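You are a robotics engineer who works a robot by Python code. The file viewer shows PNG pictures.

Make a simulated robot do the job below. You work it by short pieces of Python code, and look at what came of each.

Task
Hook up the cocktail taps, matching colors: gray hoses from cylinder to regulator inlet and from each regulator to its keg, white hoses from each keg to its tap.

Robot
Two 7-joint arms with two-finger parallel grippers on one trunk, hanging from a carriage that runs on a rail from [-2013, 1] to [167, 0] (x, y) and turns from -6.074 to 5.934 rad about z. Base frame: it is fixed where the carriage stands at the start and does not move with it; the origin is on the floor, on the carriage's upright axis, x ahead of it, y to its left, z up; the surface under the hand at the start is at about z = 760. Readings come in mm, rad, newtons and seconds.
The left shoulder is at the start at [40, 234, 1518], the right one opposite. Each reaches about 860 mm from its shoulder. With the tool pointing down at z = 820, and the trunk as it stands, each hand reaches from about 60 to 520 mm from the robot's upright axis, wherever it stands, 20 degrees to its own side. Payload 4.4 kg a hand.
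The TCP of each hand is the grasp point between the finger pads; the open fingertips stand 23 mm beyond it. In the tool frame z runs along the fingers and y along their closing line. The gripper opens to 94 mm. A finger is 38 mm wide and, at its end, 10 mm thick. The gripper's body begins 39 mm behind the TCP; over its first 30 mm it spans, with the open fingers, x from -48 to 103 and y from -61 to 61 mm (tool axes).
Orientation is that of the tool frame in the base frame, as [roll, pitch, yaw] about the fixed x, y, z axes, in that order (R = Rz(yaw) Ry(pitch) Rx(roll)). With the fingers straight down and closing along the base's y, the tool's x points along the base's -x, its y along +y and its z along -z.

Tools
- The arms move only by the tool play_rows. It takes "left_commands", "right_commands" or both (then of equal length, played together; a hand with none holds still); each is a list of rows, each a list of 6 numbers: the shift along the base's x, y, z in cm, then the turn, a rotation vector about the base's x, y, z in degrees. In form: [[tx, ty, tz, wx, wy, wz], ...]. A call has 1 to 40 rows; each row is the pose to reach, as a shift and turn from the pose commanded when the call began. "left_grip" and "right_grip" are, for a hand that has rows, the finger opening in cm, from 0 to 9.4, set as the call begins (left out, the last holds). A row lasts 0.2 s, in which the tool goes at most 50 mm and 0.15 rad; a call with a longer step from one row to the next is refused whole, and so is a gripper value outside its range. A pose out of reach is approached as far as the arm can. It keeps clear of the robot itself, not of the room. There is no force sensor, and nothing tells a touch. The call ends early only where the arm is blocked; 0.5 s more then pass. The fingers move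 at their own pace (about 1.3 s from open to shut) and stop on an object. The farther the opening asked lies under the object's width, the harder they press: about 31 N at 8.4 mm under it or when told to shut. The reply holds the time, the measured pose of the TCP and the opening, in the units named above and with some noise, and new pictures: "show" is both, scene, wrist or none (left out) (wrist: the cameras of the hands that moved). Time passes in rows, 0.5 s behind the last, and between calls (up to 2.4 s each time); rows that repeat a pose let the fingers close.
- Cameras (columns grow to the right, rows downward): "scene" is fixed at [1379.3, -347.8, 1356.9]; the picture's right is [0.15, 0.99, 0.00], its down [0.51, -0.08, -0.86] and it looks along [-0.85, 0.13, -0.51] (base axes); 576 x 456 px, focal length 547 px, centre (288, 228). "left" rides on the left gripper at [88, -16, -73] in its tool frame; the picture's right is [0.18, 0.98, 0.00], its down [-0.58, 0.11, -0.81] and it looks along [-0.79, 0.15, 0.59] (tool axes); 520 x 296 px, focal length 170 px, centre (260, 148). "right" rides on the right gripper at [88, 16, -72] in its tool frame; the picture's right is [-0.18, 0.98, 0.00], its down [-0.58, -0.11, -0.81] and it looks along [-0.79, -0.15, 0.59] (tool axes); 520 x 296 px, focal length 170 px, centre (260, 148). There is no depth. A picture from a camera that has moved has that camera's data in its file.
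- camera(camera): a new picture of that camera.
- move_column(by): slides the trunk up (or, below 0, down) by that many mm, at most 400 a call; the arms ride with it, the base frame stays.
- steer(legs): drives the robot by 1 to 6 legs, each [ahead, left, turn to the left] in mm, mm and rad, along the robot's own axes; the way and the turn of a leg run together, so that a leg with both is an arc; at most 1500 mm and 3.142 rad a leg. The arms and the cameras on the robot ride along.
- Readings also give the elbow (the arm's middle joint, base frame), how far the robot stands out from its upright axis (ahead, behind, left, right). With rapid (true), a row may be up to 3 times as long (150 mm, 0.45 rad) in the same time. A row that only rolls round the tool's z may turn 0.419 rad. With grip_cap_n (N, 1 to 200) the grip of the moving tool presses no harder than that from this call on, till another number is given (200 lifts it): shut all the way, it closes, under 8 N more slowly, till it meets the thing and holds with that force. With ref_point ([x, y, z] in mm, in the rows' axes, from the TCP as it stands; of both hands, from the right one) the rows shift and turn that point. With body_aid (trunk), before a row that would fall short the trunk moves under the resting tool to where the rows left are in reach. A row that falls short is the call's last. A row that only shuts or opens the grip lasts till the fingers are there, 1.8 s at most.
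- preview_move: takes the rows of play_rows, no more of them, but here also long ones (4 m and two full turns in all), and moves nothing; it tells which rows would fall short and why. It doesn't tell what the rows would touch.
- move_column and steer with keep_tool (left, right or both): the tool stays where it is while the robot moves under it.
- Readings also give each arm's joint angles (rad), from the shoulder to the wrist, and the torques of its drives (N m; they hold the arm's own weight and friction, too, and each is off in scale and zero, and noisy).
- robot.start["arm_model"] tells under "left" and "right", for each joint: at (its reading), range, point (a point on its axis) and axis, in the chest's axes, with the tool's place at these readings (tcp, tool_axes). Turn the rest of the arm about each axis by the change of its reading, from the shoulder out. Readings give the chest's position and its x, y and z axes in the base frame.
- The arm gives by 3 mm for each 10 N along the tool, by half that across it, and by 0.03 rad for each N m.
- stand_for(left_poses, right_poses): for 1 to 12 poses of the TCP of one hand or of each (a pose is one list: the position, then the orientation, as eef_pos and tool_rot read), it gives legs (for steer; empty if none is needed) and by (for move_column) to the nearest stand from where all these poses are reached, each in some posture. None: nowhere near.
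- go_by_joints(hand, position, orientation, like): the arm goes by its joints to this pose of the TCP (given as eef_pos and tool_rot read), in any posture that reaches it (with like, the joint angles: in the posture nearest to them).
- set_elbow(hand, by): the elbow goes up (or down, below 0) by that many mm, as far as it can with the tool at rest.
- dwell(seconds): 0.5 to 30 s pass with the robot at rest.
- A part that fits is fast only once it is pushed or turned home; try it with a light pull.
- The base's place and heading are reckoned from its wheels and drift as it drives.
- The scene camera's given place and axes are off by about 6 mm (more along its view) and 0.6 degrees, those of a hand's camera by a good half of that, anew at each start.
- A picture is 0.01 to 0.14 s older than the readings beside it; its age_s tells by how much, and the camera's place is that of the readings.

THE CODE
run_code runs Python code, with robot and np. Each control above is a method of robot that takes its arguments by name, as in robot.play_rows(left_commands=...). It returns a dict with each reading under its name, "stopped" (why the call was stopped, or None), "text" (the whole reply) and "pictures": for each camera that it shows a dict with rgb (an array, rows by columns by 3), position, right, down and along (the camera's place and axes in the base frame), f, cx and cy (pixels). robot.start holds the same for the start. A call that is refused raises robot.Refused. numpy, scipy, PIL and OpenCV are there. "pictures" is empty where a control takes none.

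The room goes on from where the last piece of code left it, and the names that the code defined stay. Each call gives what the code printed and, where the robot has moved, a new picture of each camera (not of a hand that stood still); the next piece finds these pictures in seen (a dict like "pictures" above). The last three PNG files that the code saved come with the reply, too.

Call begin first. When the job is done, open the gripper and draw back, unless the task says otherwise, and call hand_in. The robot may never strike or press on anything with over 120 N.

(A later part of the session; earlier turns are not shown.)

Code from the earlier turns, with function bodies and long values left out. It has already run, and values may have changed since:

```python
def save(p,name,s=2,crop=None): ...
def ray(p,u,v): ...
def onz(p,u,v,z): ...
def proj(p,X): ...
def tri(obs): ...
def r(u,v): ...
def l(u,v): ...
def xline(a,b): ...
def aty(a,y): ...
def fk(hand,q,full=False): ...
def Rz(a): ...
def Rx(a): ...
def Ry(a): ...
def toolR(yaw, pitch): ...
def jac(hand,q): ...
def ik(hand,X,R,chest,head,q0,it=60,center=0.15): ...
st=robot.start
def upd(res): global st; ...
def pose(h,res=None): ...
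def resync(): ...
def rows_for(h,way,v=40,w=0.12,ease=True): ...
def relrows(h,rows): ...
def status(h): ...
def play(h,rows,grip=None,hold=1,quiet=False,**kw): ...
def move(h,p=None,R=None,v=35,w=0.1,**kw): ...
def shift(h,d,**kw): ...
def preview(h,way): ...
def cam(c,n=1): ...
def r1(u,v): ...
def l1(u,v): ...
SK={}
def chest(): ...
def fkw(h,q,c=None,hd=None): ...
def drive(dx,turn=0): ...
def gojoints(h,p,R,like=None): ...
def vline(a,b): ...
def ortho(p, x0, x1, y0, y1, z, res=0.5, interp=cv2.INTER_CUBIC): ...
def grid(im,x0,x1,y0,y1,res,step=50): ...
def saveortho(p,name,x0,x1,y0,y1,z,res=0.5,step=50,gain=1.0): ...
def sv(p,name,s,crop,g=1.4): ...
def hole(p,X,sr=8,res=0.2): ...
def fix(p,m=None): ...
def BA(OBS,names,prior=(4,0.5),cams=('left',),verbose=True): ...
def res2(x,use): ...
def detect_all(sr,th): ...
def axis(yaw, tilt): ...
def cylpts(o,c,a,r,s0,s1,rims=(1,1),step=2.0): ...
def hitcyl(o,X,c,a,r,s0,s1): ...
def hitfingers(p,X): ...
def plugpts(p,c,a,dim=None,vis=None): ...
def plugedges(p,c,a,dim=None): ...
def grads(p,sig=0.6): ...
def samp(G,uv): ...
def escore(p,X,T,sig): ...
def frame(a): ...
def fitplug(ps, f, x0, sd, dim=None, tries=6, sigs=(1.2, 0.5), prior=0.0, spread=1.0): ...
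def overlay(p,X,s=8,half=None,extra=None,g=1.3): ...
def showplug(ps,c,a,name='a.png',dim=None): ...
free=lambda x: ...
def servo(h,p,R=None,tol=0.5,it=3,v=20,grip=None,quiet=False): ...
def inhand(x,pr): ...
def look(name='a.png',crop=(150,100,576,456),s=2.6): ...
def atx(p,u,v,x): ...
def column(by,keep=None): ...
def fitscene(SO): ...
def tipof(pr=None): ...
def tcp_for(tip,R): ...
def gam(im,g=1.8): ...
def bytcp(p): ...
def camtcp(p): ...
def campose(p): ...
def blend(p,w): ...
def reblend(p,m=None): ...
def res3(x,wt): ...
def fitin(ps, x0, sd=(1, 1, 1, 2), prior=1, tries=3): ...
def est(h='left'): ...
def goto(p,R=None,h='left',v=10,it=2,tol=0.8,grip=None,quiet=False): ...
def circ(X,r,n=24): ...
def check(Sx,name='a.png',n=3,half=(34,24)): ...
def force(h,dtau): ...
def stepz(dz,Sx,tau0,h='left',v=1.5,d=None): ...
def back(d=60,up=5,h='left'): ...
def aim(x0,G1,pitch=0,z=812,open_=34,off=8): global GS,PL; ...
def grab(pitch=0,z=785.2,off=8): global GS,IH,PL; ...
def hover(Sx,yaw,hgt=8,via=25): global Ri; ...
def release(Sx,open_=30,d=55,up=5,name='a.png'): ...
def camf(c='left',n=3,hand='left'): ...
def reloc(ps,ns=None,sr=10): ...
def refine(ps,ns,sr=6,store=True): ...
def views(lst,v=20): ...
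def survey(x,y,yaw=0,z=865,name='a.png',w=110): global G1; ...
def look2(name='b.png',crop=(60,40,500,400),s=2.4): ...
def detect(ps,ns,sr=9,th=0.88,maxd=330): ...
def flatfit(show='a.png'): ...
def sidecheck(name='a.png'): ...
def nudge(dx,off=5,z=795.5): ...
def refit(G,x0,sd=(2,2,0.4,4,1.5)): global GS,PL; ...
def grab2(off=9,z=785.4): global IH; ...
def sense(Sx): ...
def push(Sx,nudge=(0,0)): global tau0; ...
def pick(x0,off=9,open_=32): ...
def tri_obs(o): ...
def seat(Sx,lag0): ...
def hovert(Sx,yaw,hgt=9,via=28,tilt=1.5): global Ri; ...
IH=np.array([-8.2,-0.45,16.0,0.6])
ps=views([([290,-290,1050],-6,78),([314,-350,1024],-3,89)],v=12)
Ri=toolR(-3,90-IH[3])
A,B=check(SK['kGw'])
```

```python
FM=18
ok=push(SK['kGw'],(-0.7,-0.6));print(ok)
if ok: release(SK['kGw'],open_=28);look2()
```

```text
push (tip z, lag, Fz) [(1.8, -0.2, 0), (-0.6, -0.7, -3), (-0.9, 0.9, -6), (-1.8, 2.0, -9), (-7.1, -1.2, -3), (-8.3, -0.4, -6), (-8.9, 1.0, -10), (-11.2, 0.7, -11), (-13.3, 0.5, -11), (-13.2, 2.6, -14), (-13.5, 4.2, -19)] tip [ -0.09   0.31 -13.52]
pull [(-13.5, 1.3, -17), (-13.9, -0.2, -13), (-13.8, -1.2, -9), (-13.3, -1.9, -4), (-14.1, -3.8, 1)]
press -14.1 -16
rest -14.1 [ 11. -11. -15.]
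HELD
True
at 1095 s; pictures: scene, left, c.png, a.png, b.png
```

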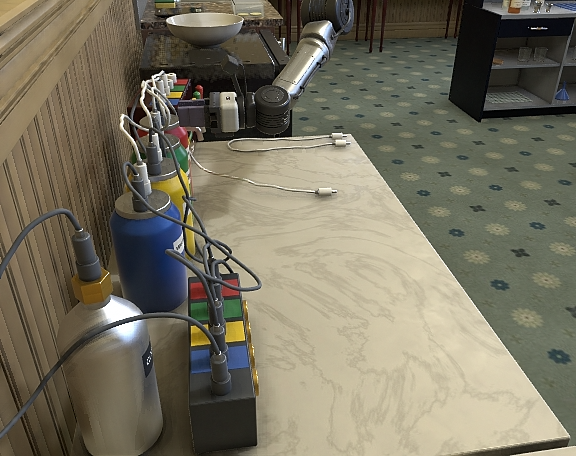

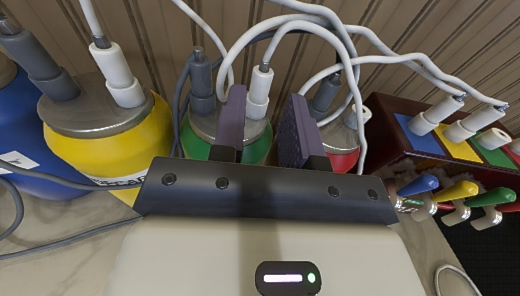

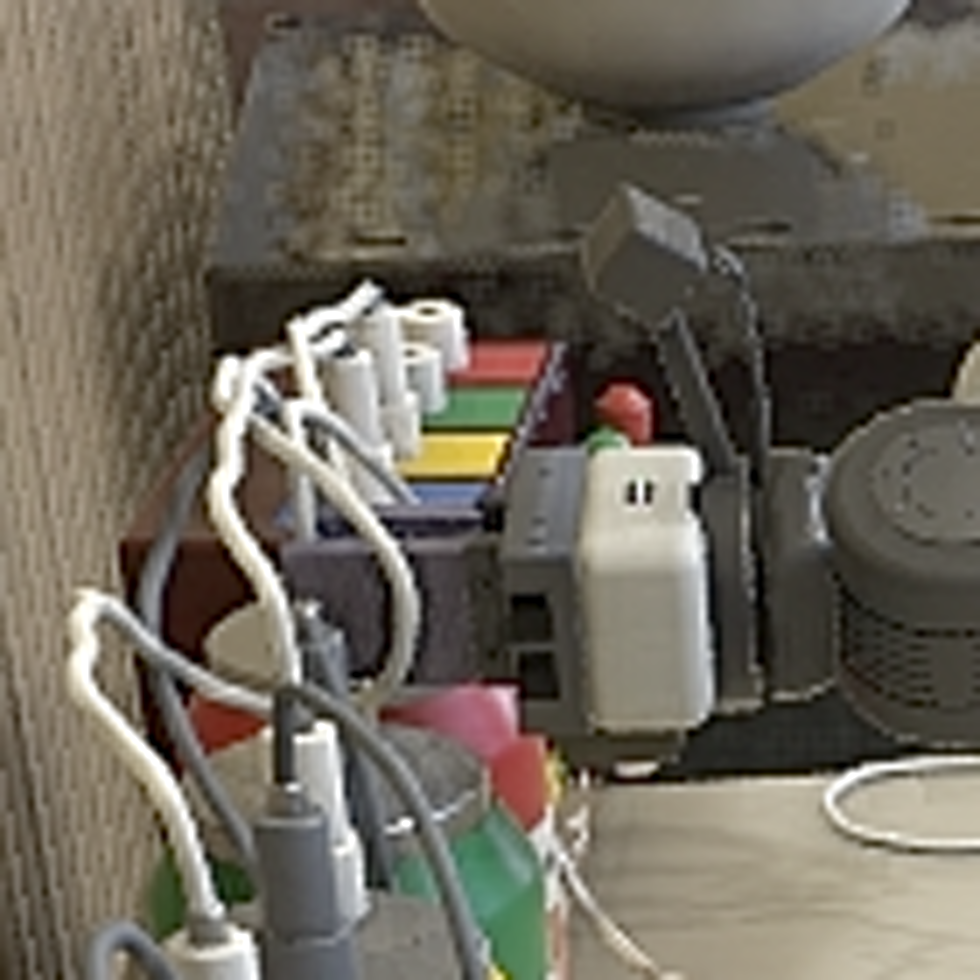

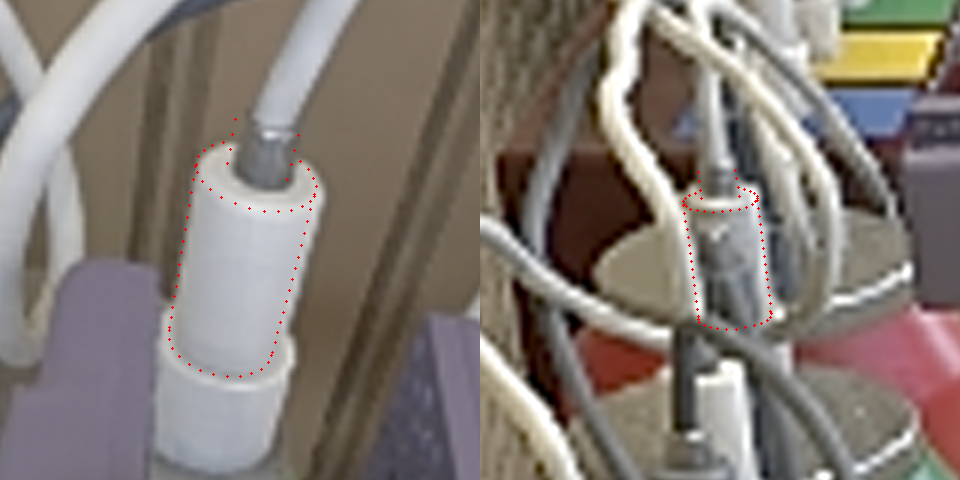

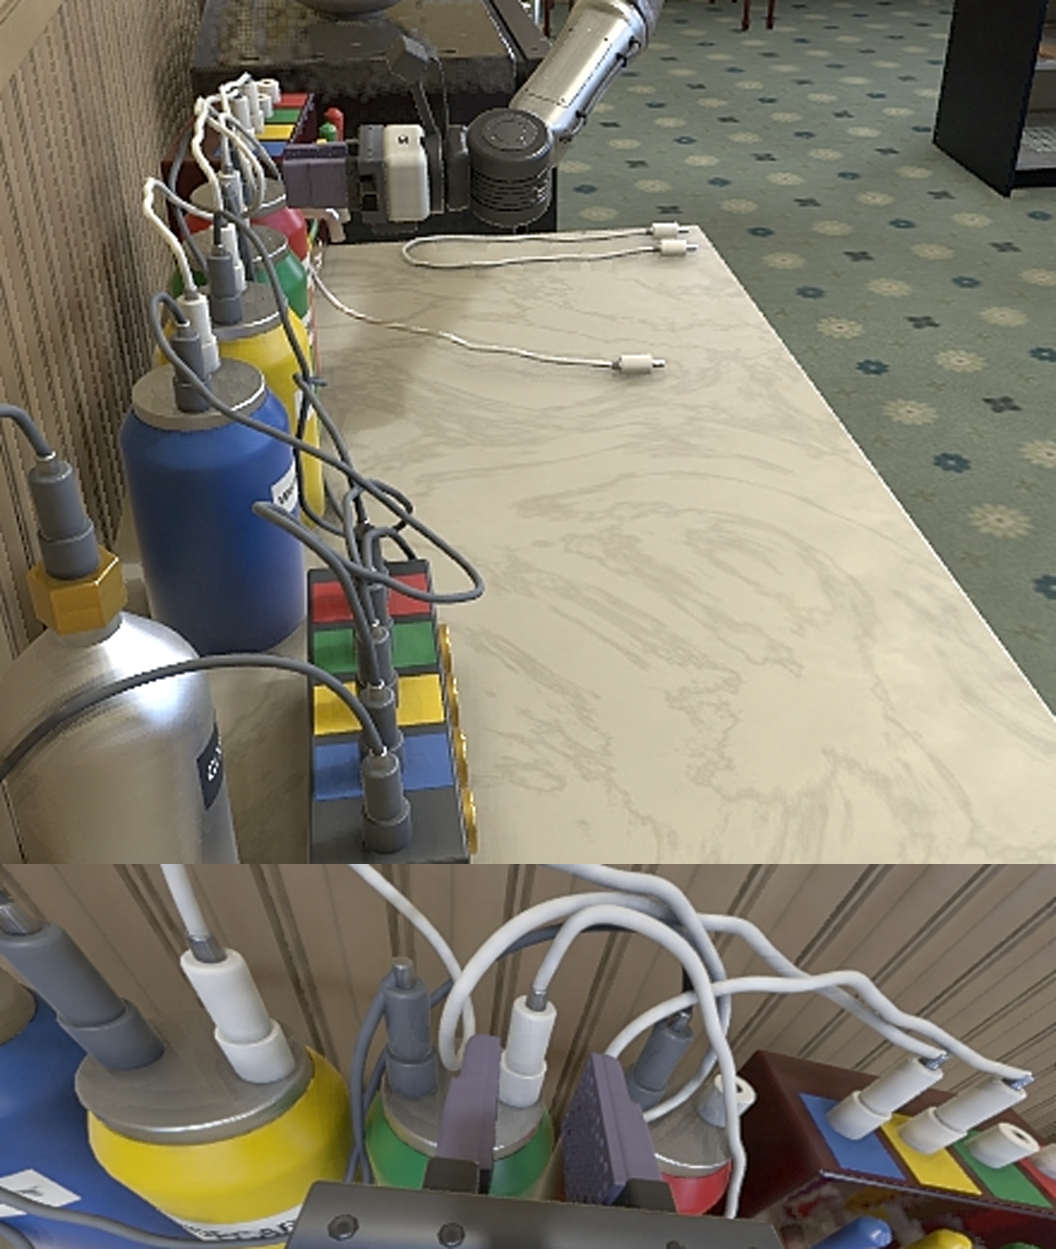

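```python
B=camf('scene');P=onz(B,325,191.5,769);print(P,onz(B,316,191.5,769),onz(B,338,191,769))
back(90,25)
move('left',[P[0]+10,-150,1010],toolR(0,45),v=18,quiet=True)
survey(P[0],P[1],-3)
```

```text
[253.3  -70.67 769.  ] [249.99 -91.76 769.  ] [255.52 -39.57 769.  ]
[-0.55, 0.574, 0.325, 1.344, 1.522, -0.693, 1.848]
at 1102 s; pictures: scene, left, a.png
```

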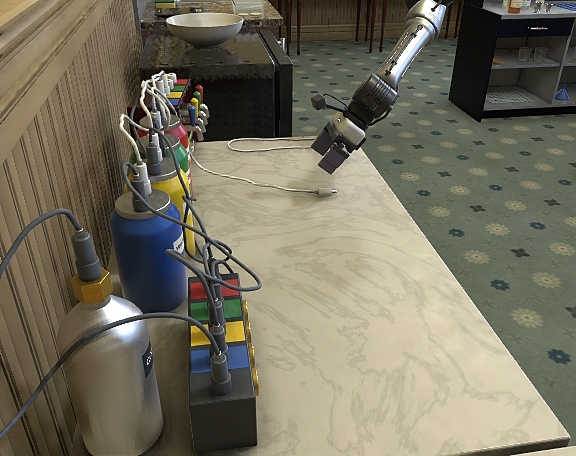

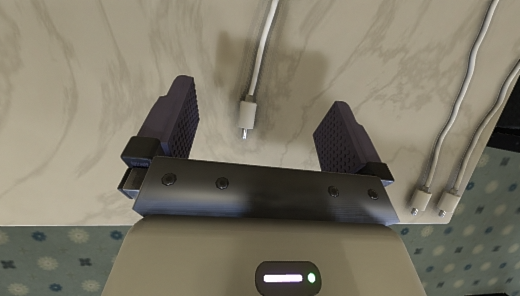

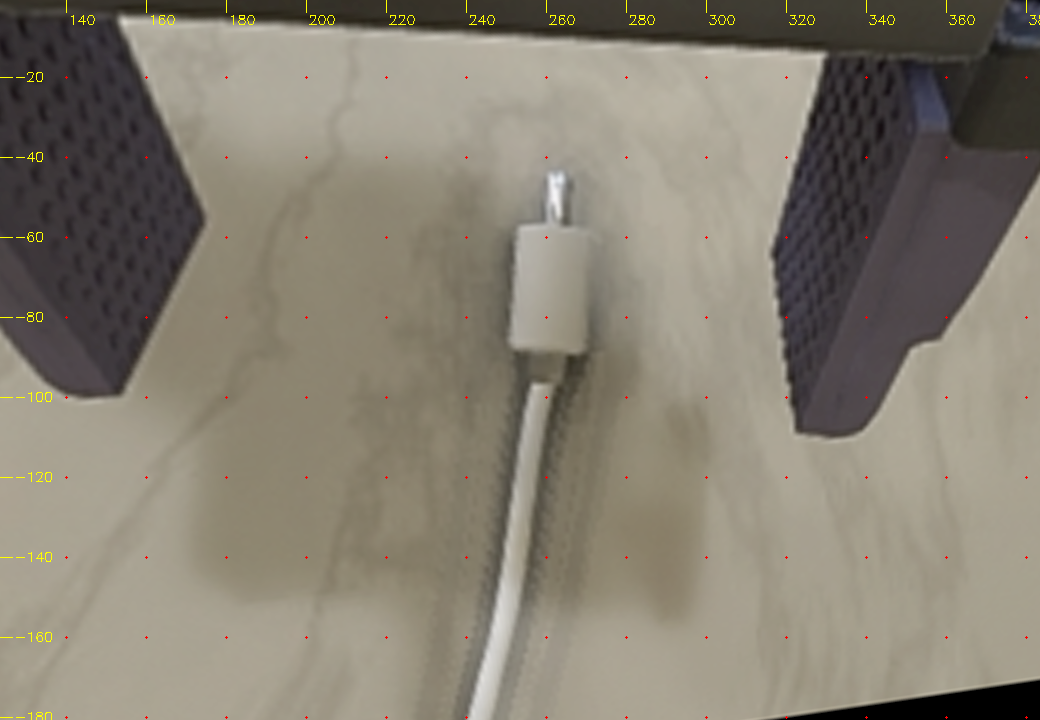

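```python
pick([261.2,-73,769.3,-3,0],off=10,open_=32);IH[1]=-0.45
```

```text
plug [260.94 -73.68 770.09  -3.25   0.71] -4.13 q [-0.262, 0.691, -0.045, 1.194, 0.801, -1.004, 2.566]
at [261.88 -84.38 784.6 ] plug before closing, tool frame [-10.17   0.79  15.01] tilt 1.4 skew -1.3
grip 17.3
IH [-10.04   0.09  14.88   2.3 ] -4.0
flat: zt 15.4 tl -0.1 -> [-10.58   0.03  15.14   0.06] -3.85
IH used [-10.42   0.05  15.06   0.73]
at 1112 s; pictures: scene, left, b.png, a.png
```

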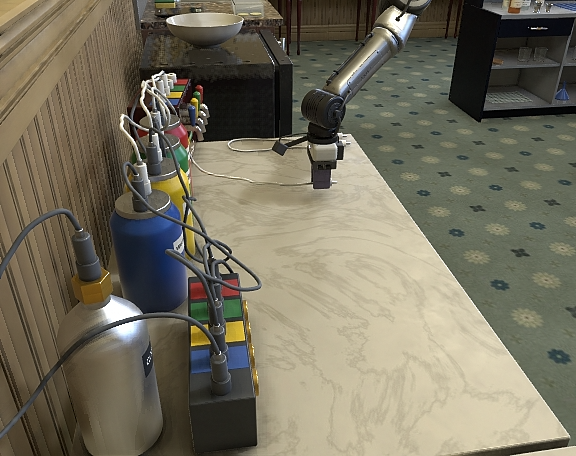

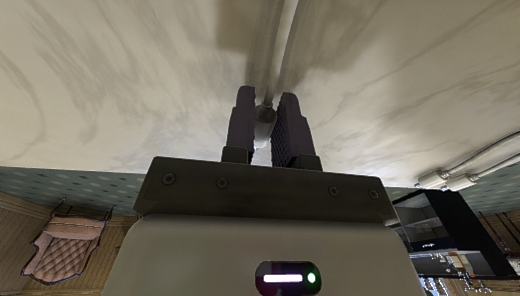

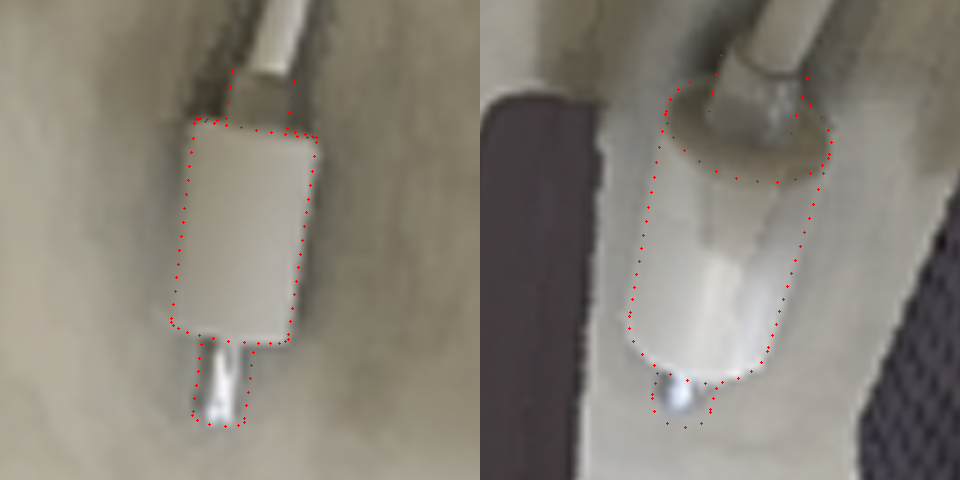

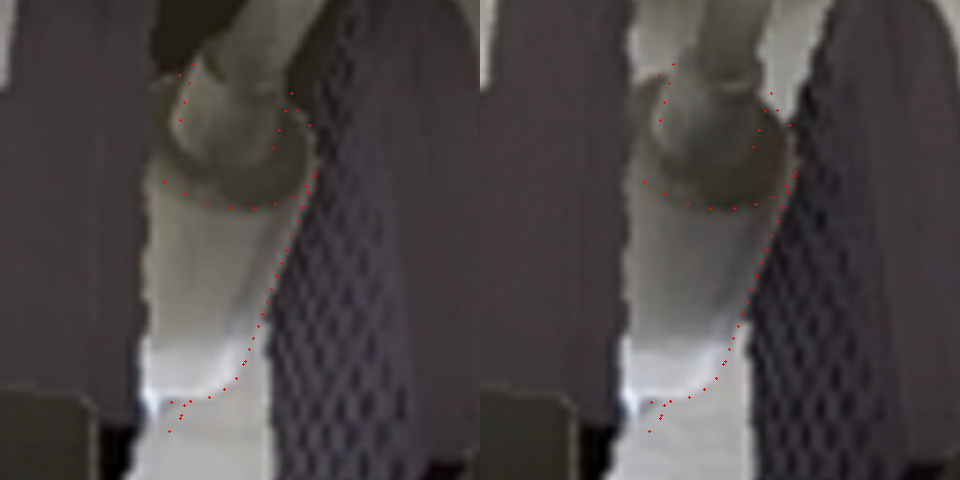

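```python
IH=np.array([-10.4,-0.45,15.4,0.6])
move('left',[250,-100,900],toolR(0,20),v=12,quiet=True)
move('left',[230,-130,1060],toolR(0,45),v=14,quiet=True)
move('left',[200,-200,1180],toolR(0,56),v=14,quiet=True)
column(1520-chest()[0][2])
drive(-480-chest()[0][0])
W=[([-60,-300,1290],toolR(0,60)),([-110,-400,1290],toolR(0,65)),([-120,-505,1255],toolR(0,70))]
print(est()[0],preview('left',W))
move('left',*W[0],v=12,hold=3,quiet=True);print(st['left_joint angles'],st['right_elbow'])
A=camf('left',3);sv(A,'a.png',4,(0,10,360,200))
B=camf('scene',3);sv(B,'b.png',6,(100,0,260,180))
```

```text
chest [-342.5, 0.3, 1519.3]
robot [-478.9, 2.0, -1.296] chest (array([-480.5,   -0.1, 1521.5]), np.float64(-1.2916862395390325)) out [449.0, 179.0, 579.0, 553.0]
every row is in reach
[  60.6  -199.46 1245.04] None
[-0.131, 0.25, 0.363, 2.445, 0.684, -1.353, 2.916] [-907.1, -225.7, 1235.3]
at 1127 s; pictures: scene, right, left, a.png, b.png
```

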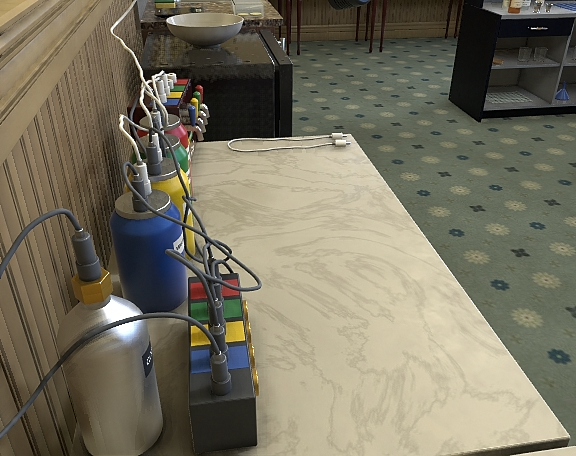

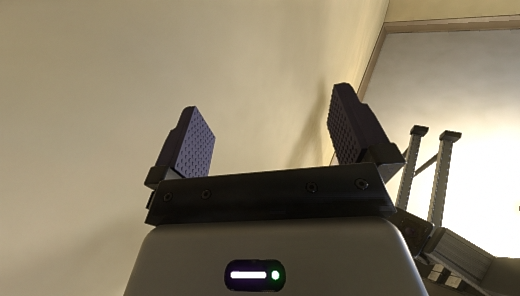

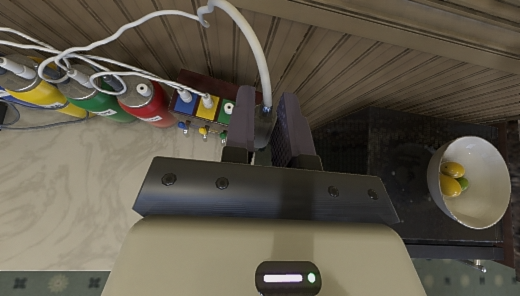

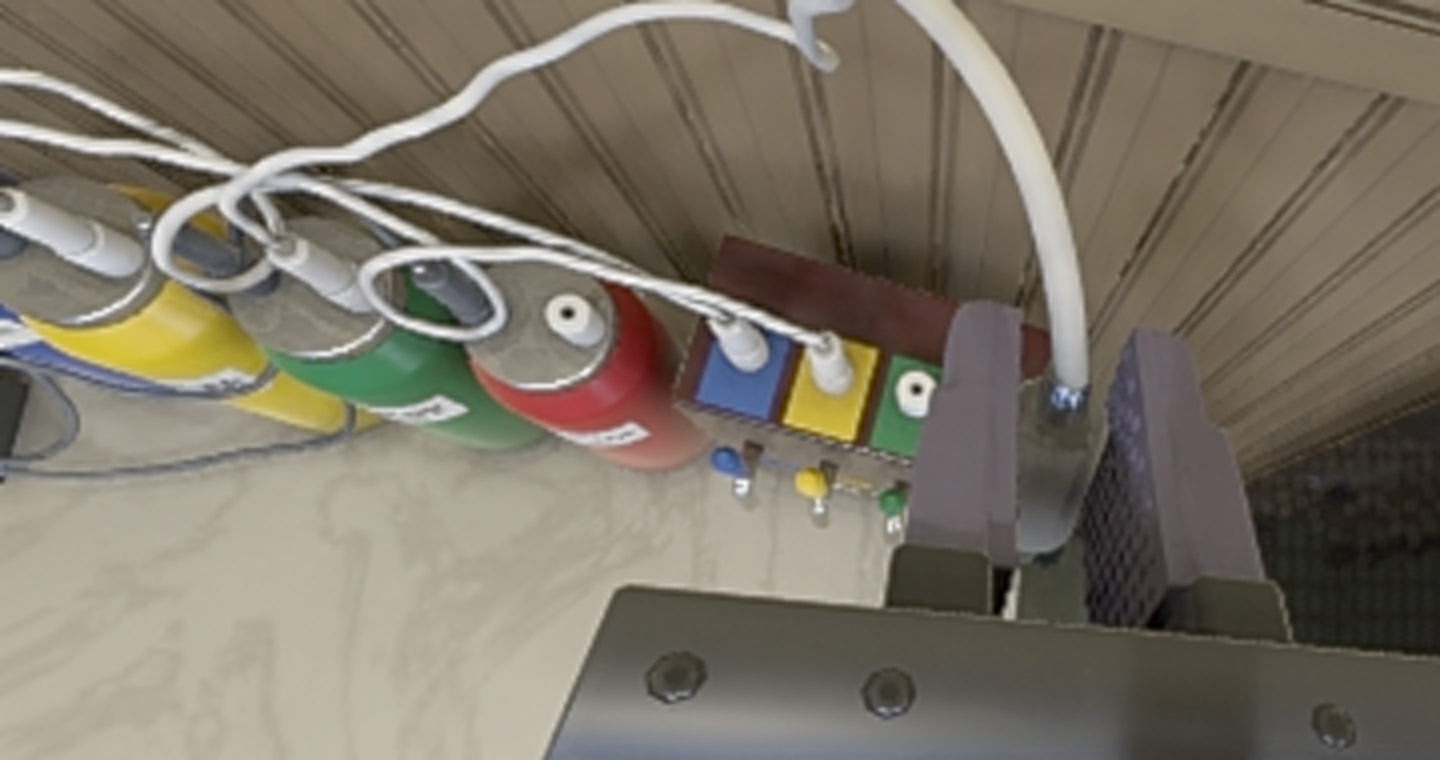

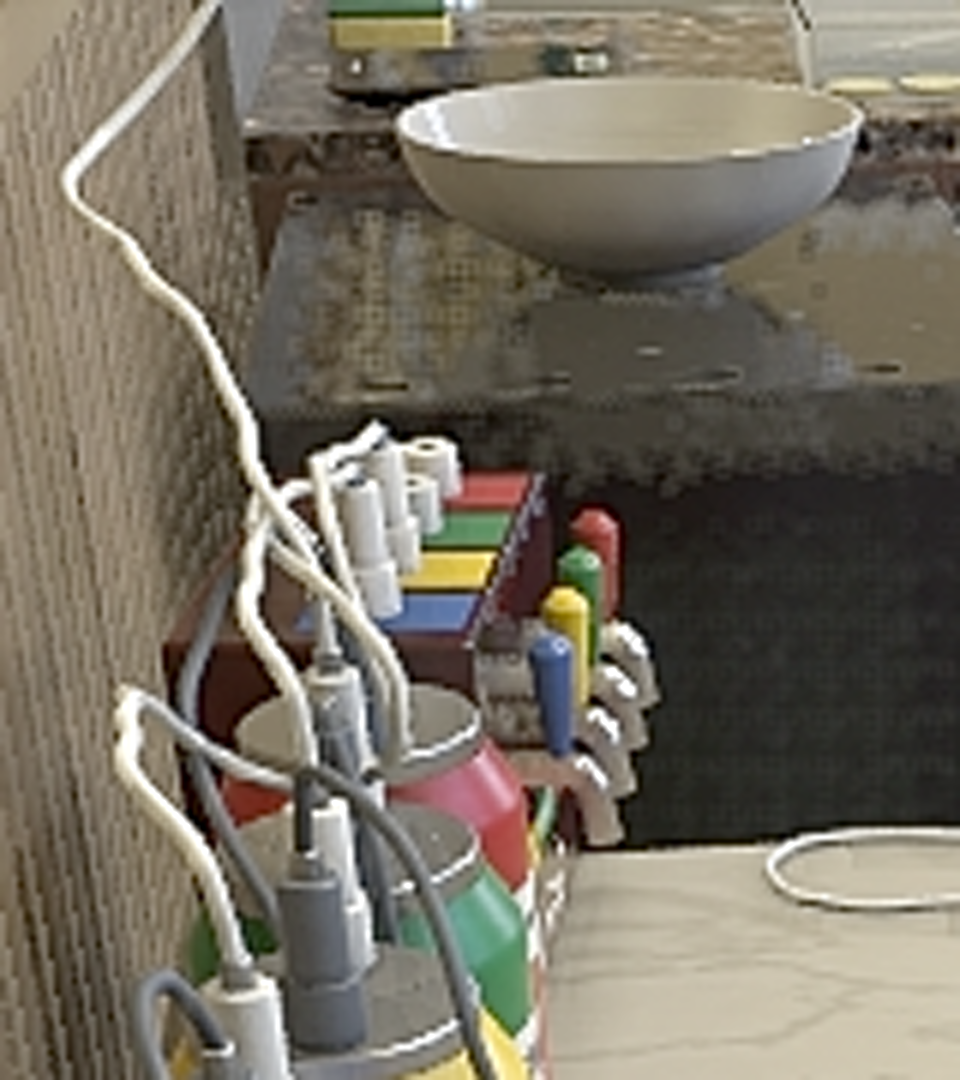

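```python
move('left',[-55,-400,1240],toolR(-3,72),v=12,quiet=True)
column(1455-chest()[0][2])
ps=views([([-70,-430,1110],-4,78),([-50,-400,1065],-5,72),([15,-390,1070],-5,70)],v=8)
reloc(ps,['kRw','tG','tR']);sv(ps[-1],'a.png',3,(0,0,520,260));B=camf('scene',3);sv(B,'b.png',6,(80,0,260,180));print(st['left_joint angles'])
```

```text
chest [-480.6, -0.4, 1456.2]
reloc 2 obs; shift [-1.92  0.85] deg 0.01 res [('tR', [0.7, -0.1]), ('kRw', [-1.0, 0.2])]
[-0.021, 0.208, 0.347, 1.724, 1.096, -0.867, 2.201]
at 1138 s; pictures: scene, right, left, a.png, b.png
```

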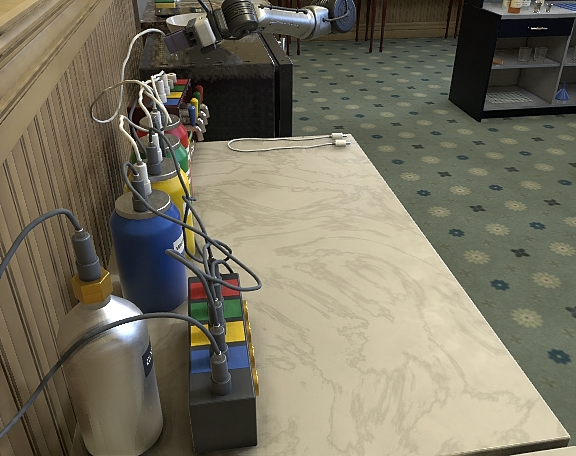

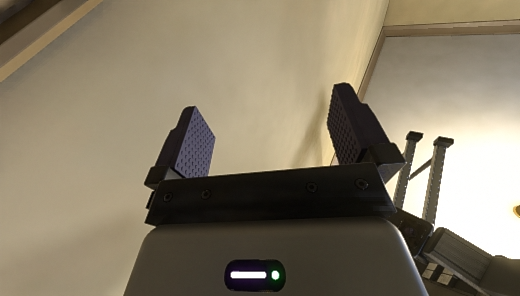

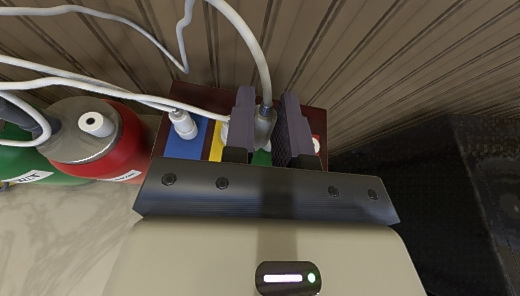

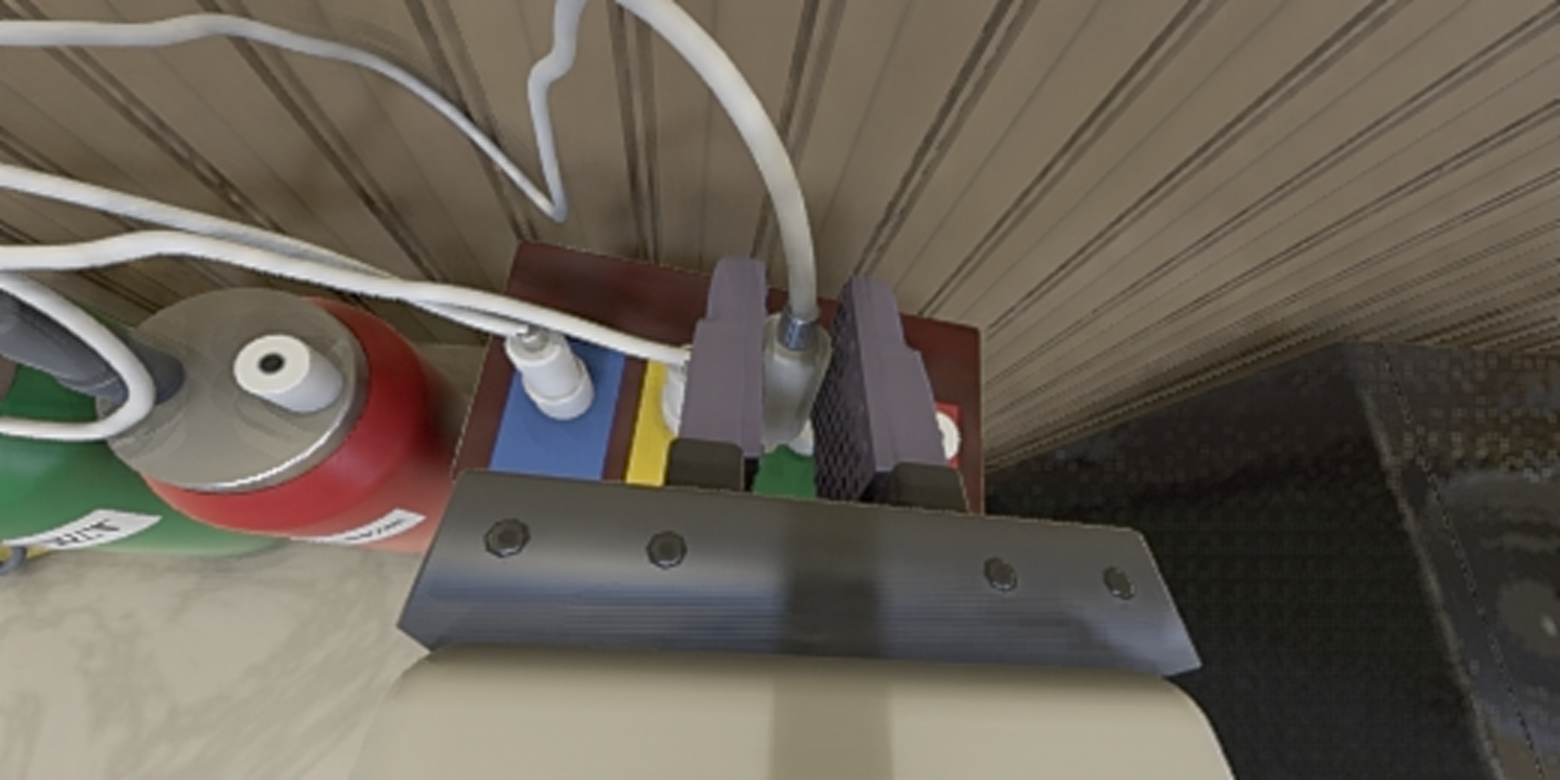

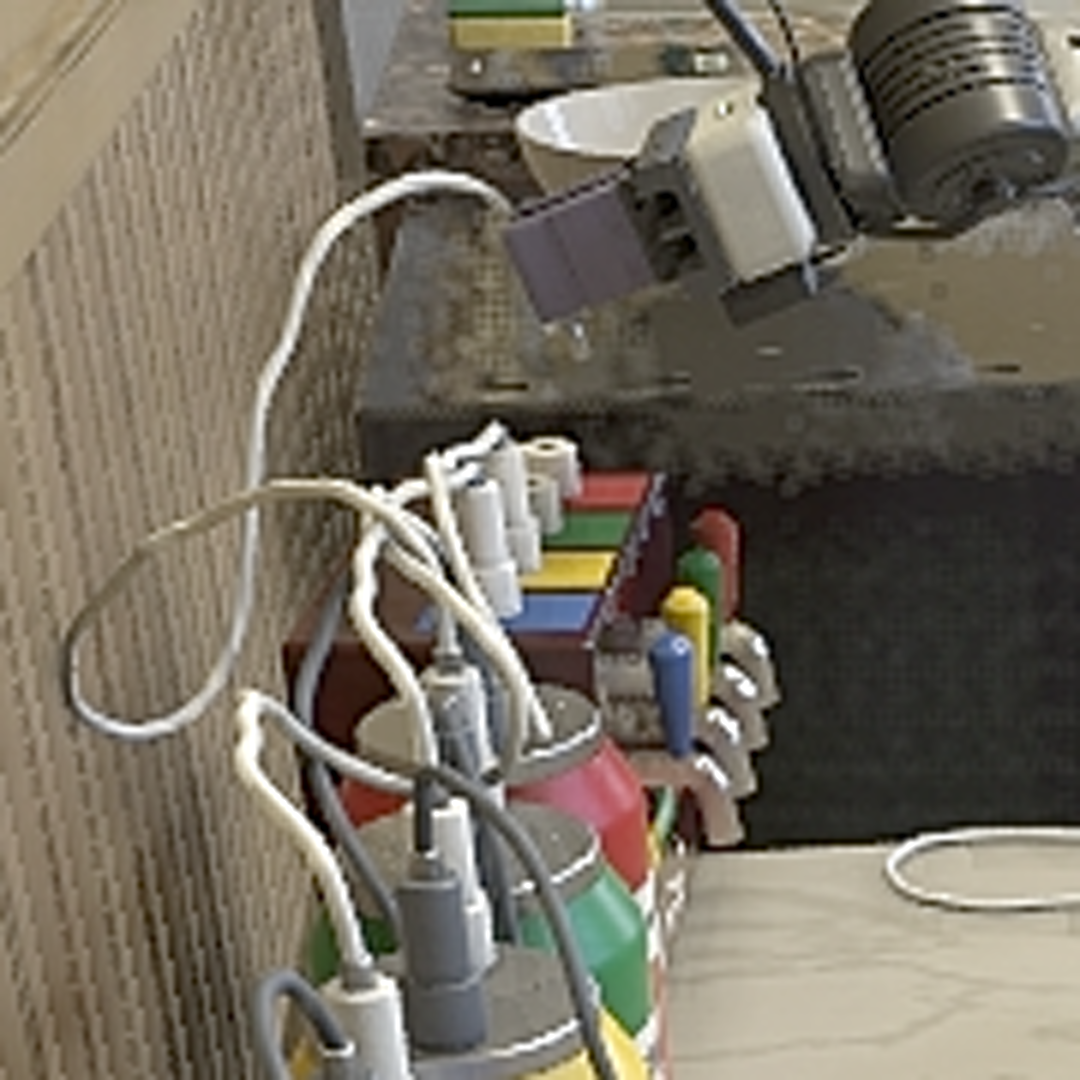

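```python
move('left',[-17,-405,1065],toolR(-4,86),v=8,quiet=True)
A,B=hovert(SK['tG'],-4);sv(B,'b.png',6,(80,0,260,180))
```

```text
goto left at [ -18.23 -406.77 1018.33] miss [-0.27 -0.57 -0.62] rot [ 0.08  0.28 -0.5 ] grip 17.3 q [0.0, 0.044, 0.394, 1.48, 1.632, -0.752, 1.511]
tip-socket (model) [-0.58 -0.52  8.36] axis [-0.    0.03 -1.  ]
at 1143 s; pictures: scene, left, a.png, b.png
```

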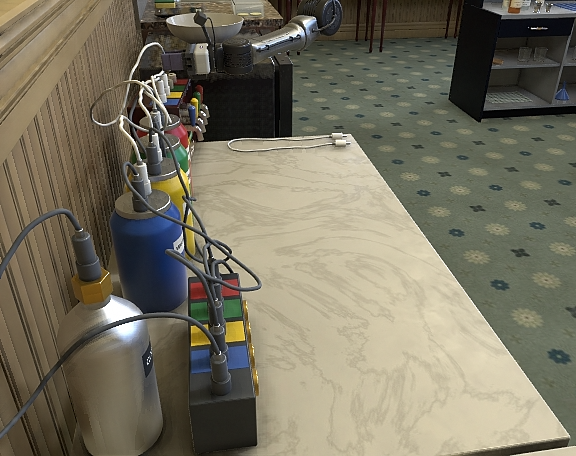

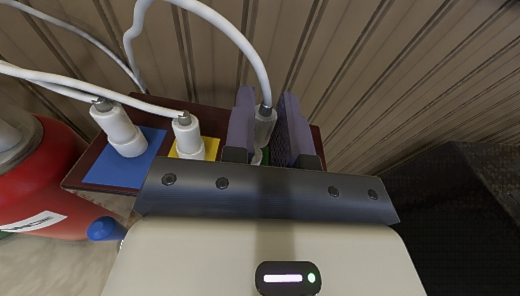

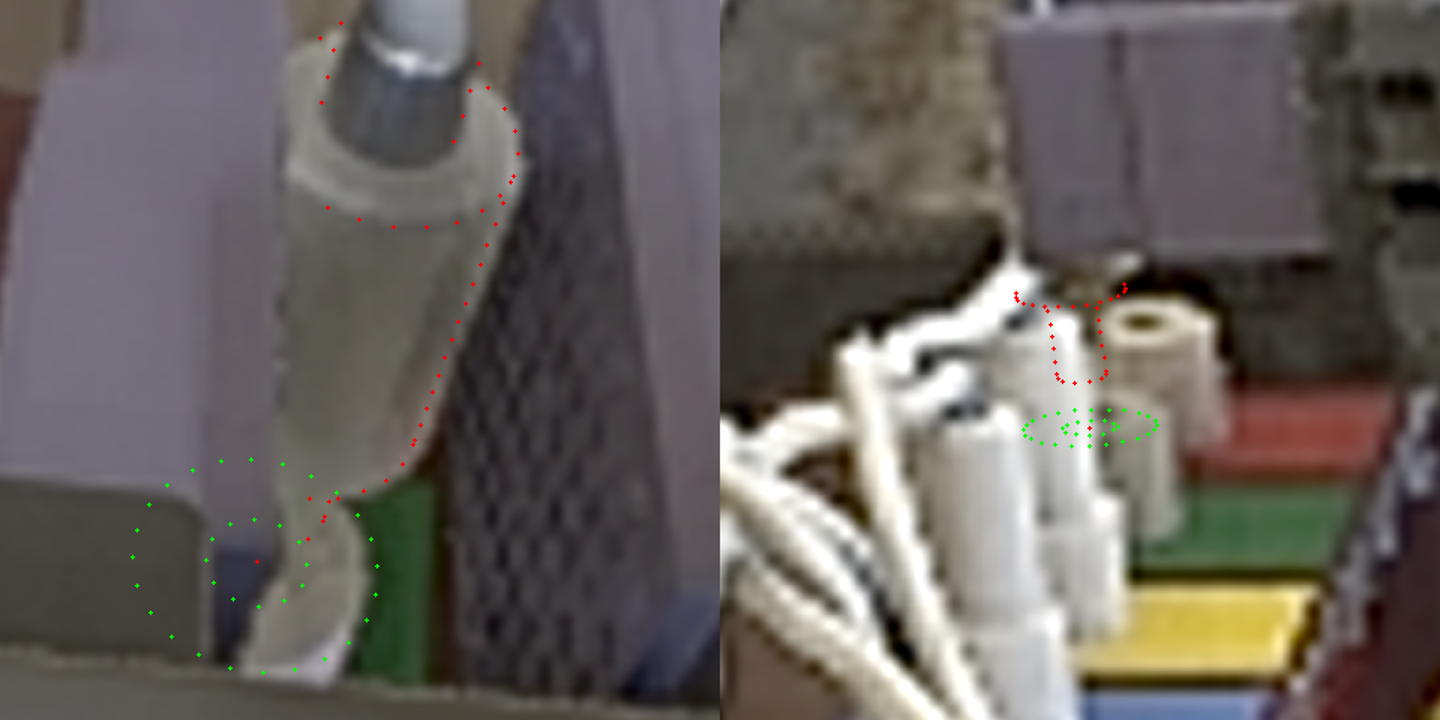

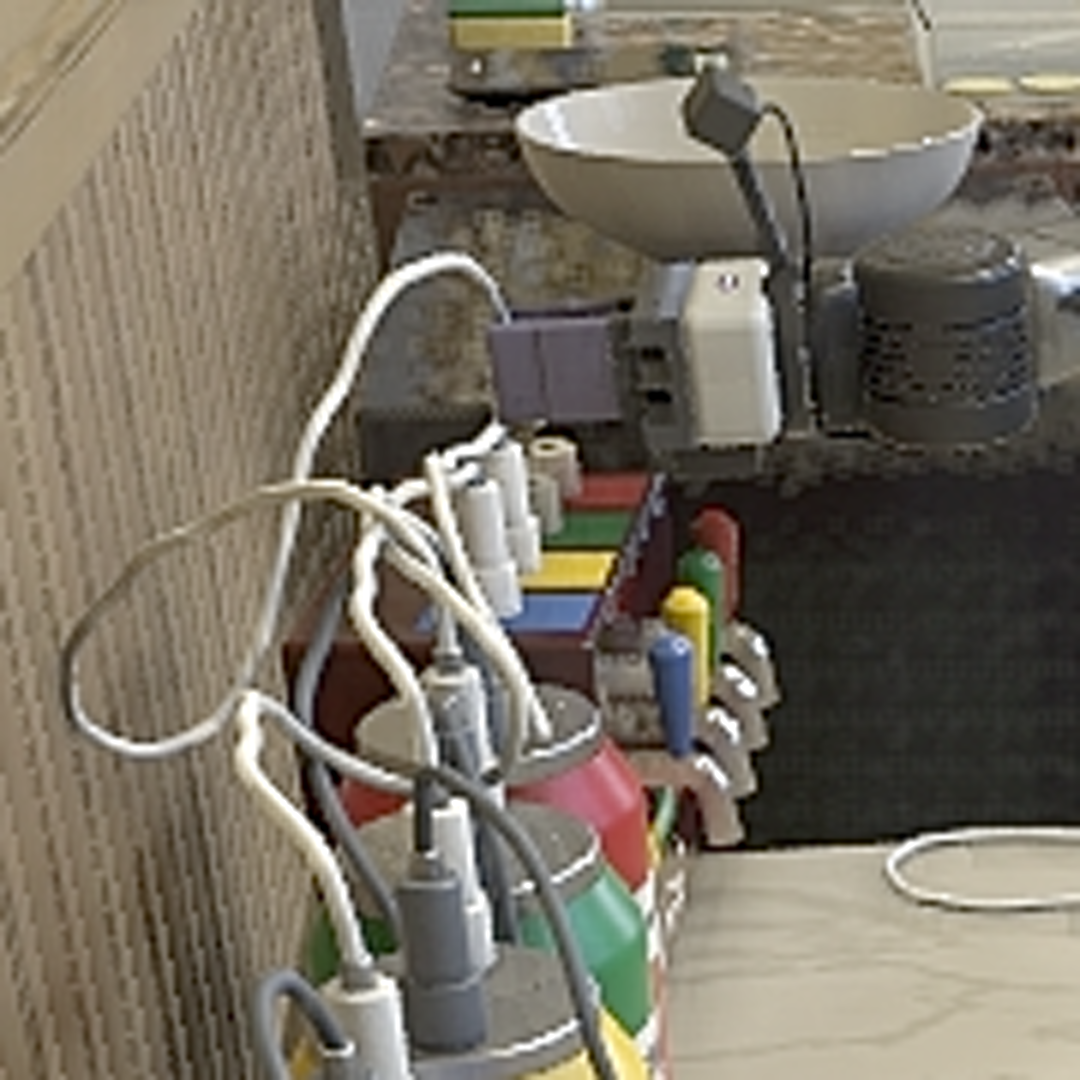

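```python
SK['tG']=SK['tG']+[1.1,0,0]
shift('left',[1.7,0.4,0],v=2,hold=2,quiet=True)
A,B=check(SK['tG'])
```

```text
tip-socket (model) [-0.35 -0.22  8.48] axis [-0.    0.03 -1.  ]
at 1144 s; pictures: scene, a.png
```

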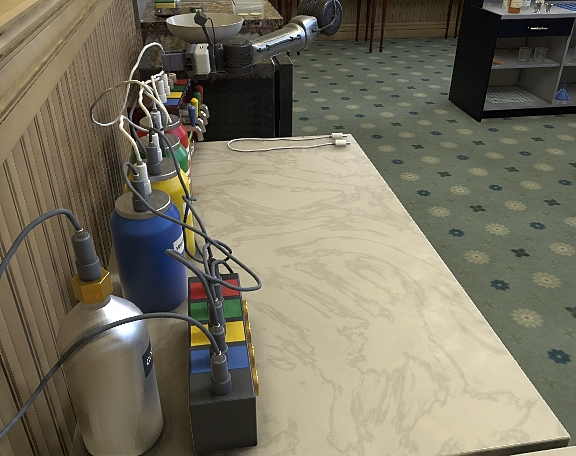

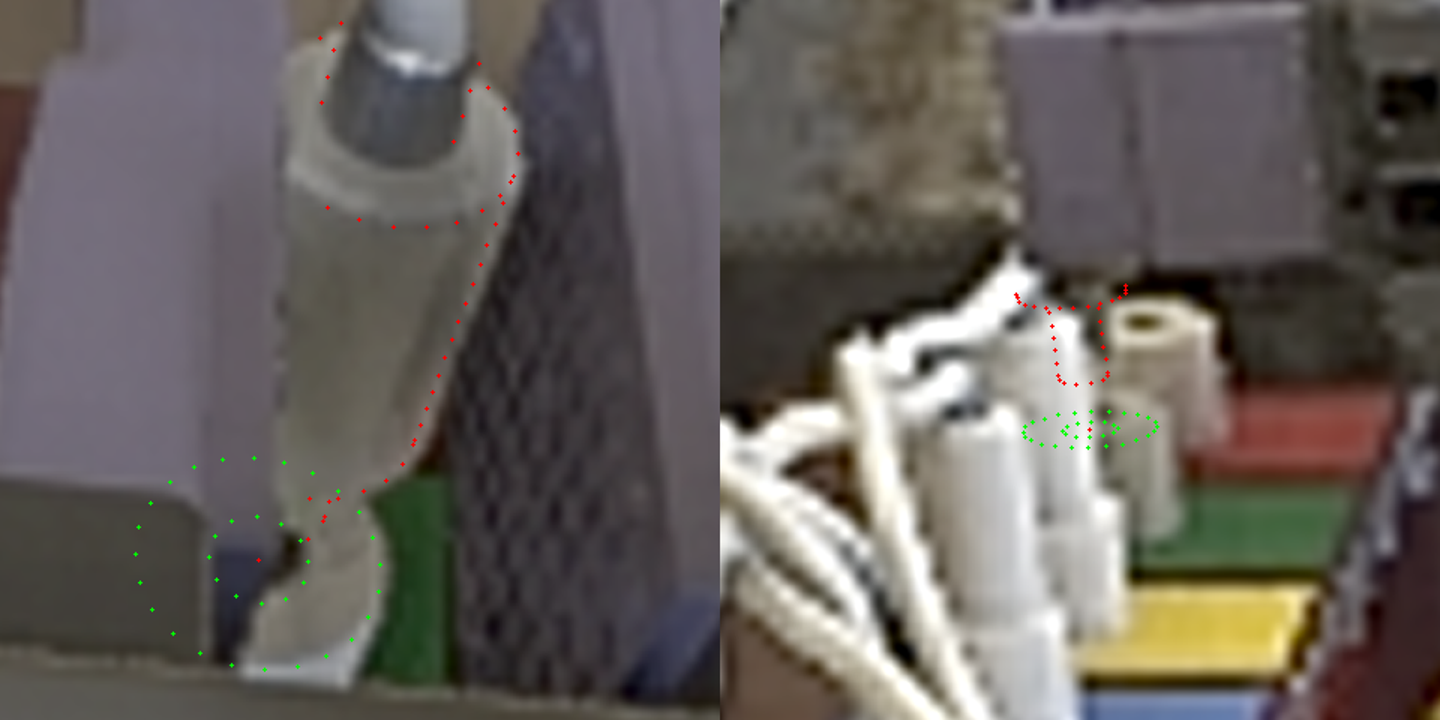

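```python
FM=15
ok=push(SK['tG'],(0.2,-0.4));print(ok)
if ok: release(SK['tG'],open_=28,d=50,up=30);look2()
```

```text
push (tip z, lag, Fz) [(2.1, 0.1, 0), (-0.3, -0.3, 0), (-2.4, -0.3, 0), (-2.7, 1.3, 0), (-4.8, 1.1, -3), (-6.3, 1.7, -2), (-8.3, 1.6, -4), (-8.5, 3.4, -7), (-8.8, 5.1, -10), (-11.9, 3.9, -10), (-13.7, 4.1, -12), (-14.2, 5.6, -16)] tip [ -0.03  -0.08 -14.18]
pull [(-14.0, 1.6, -3), (-14.0, 0.4, 0), (-14.0, -0.8, 2), (-13.6, -1.5, 8)]
press -14.2 -9
rest -14.4 [-3. -0. -2.]
HELD
True
at 1160 s; pictures: scene, left, c.png, a.png, b.png
```

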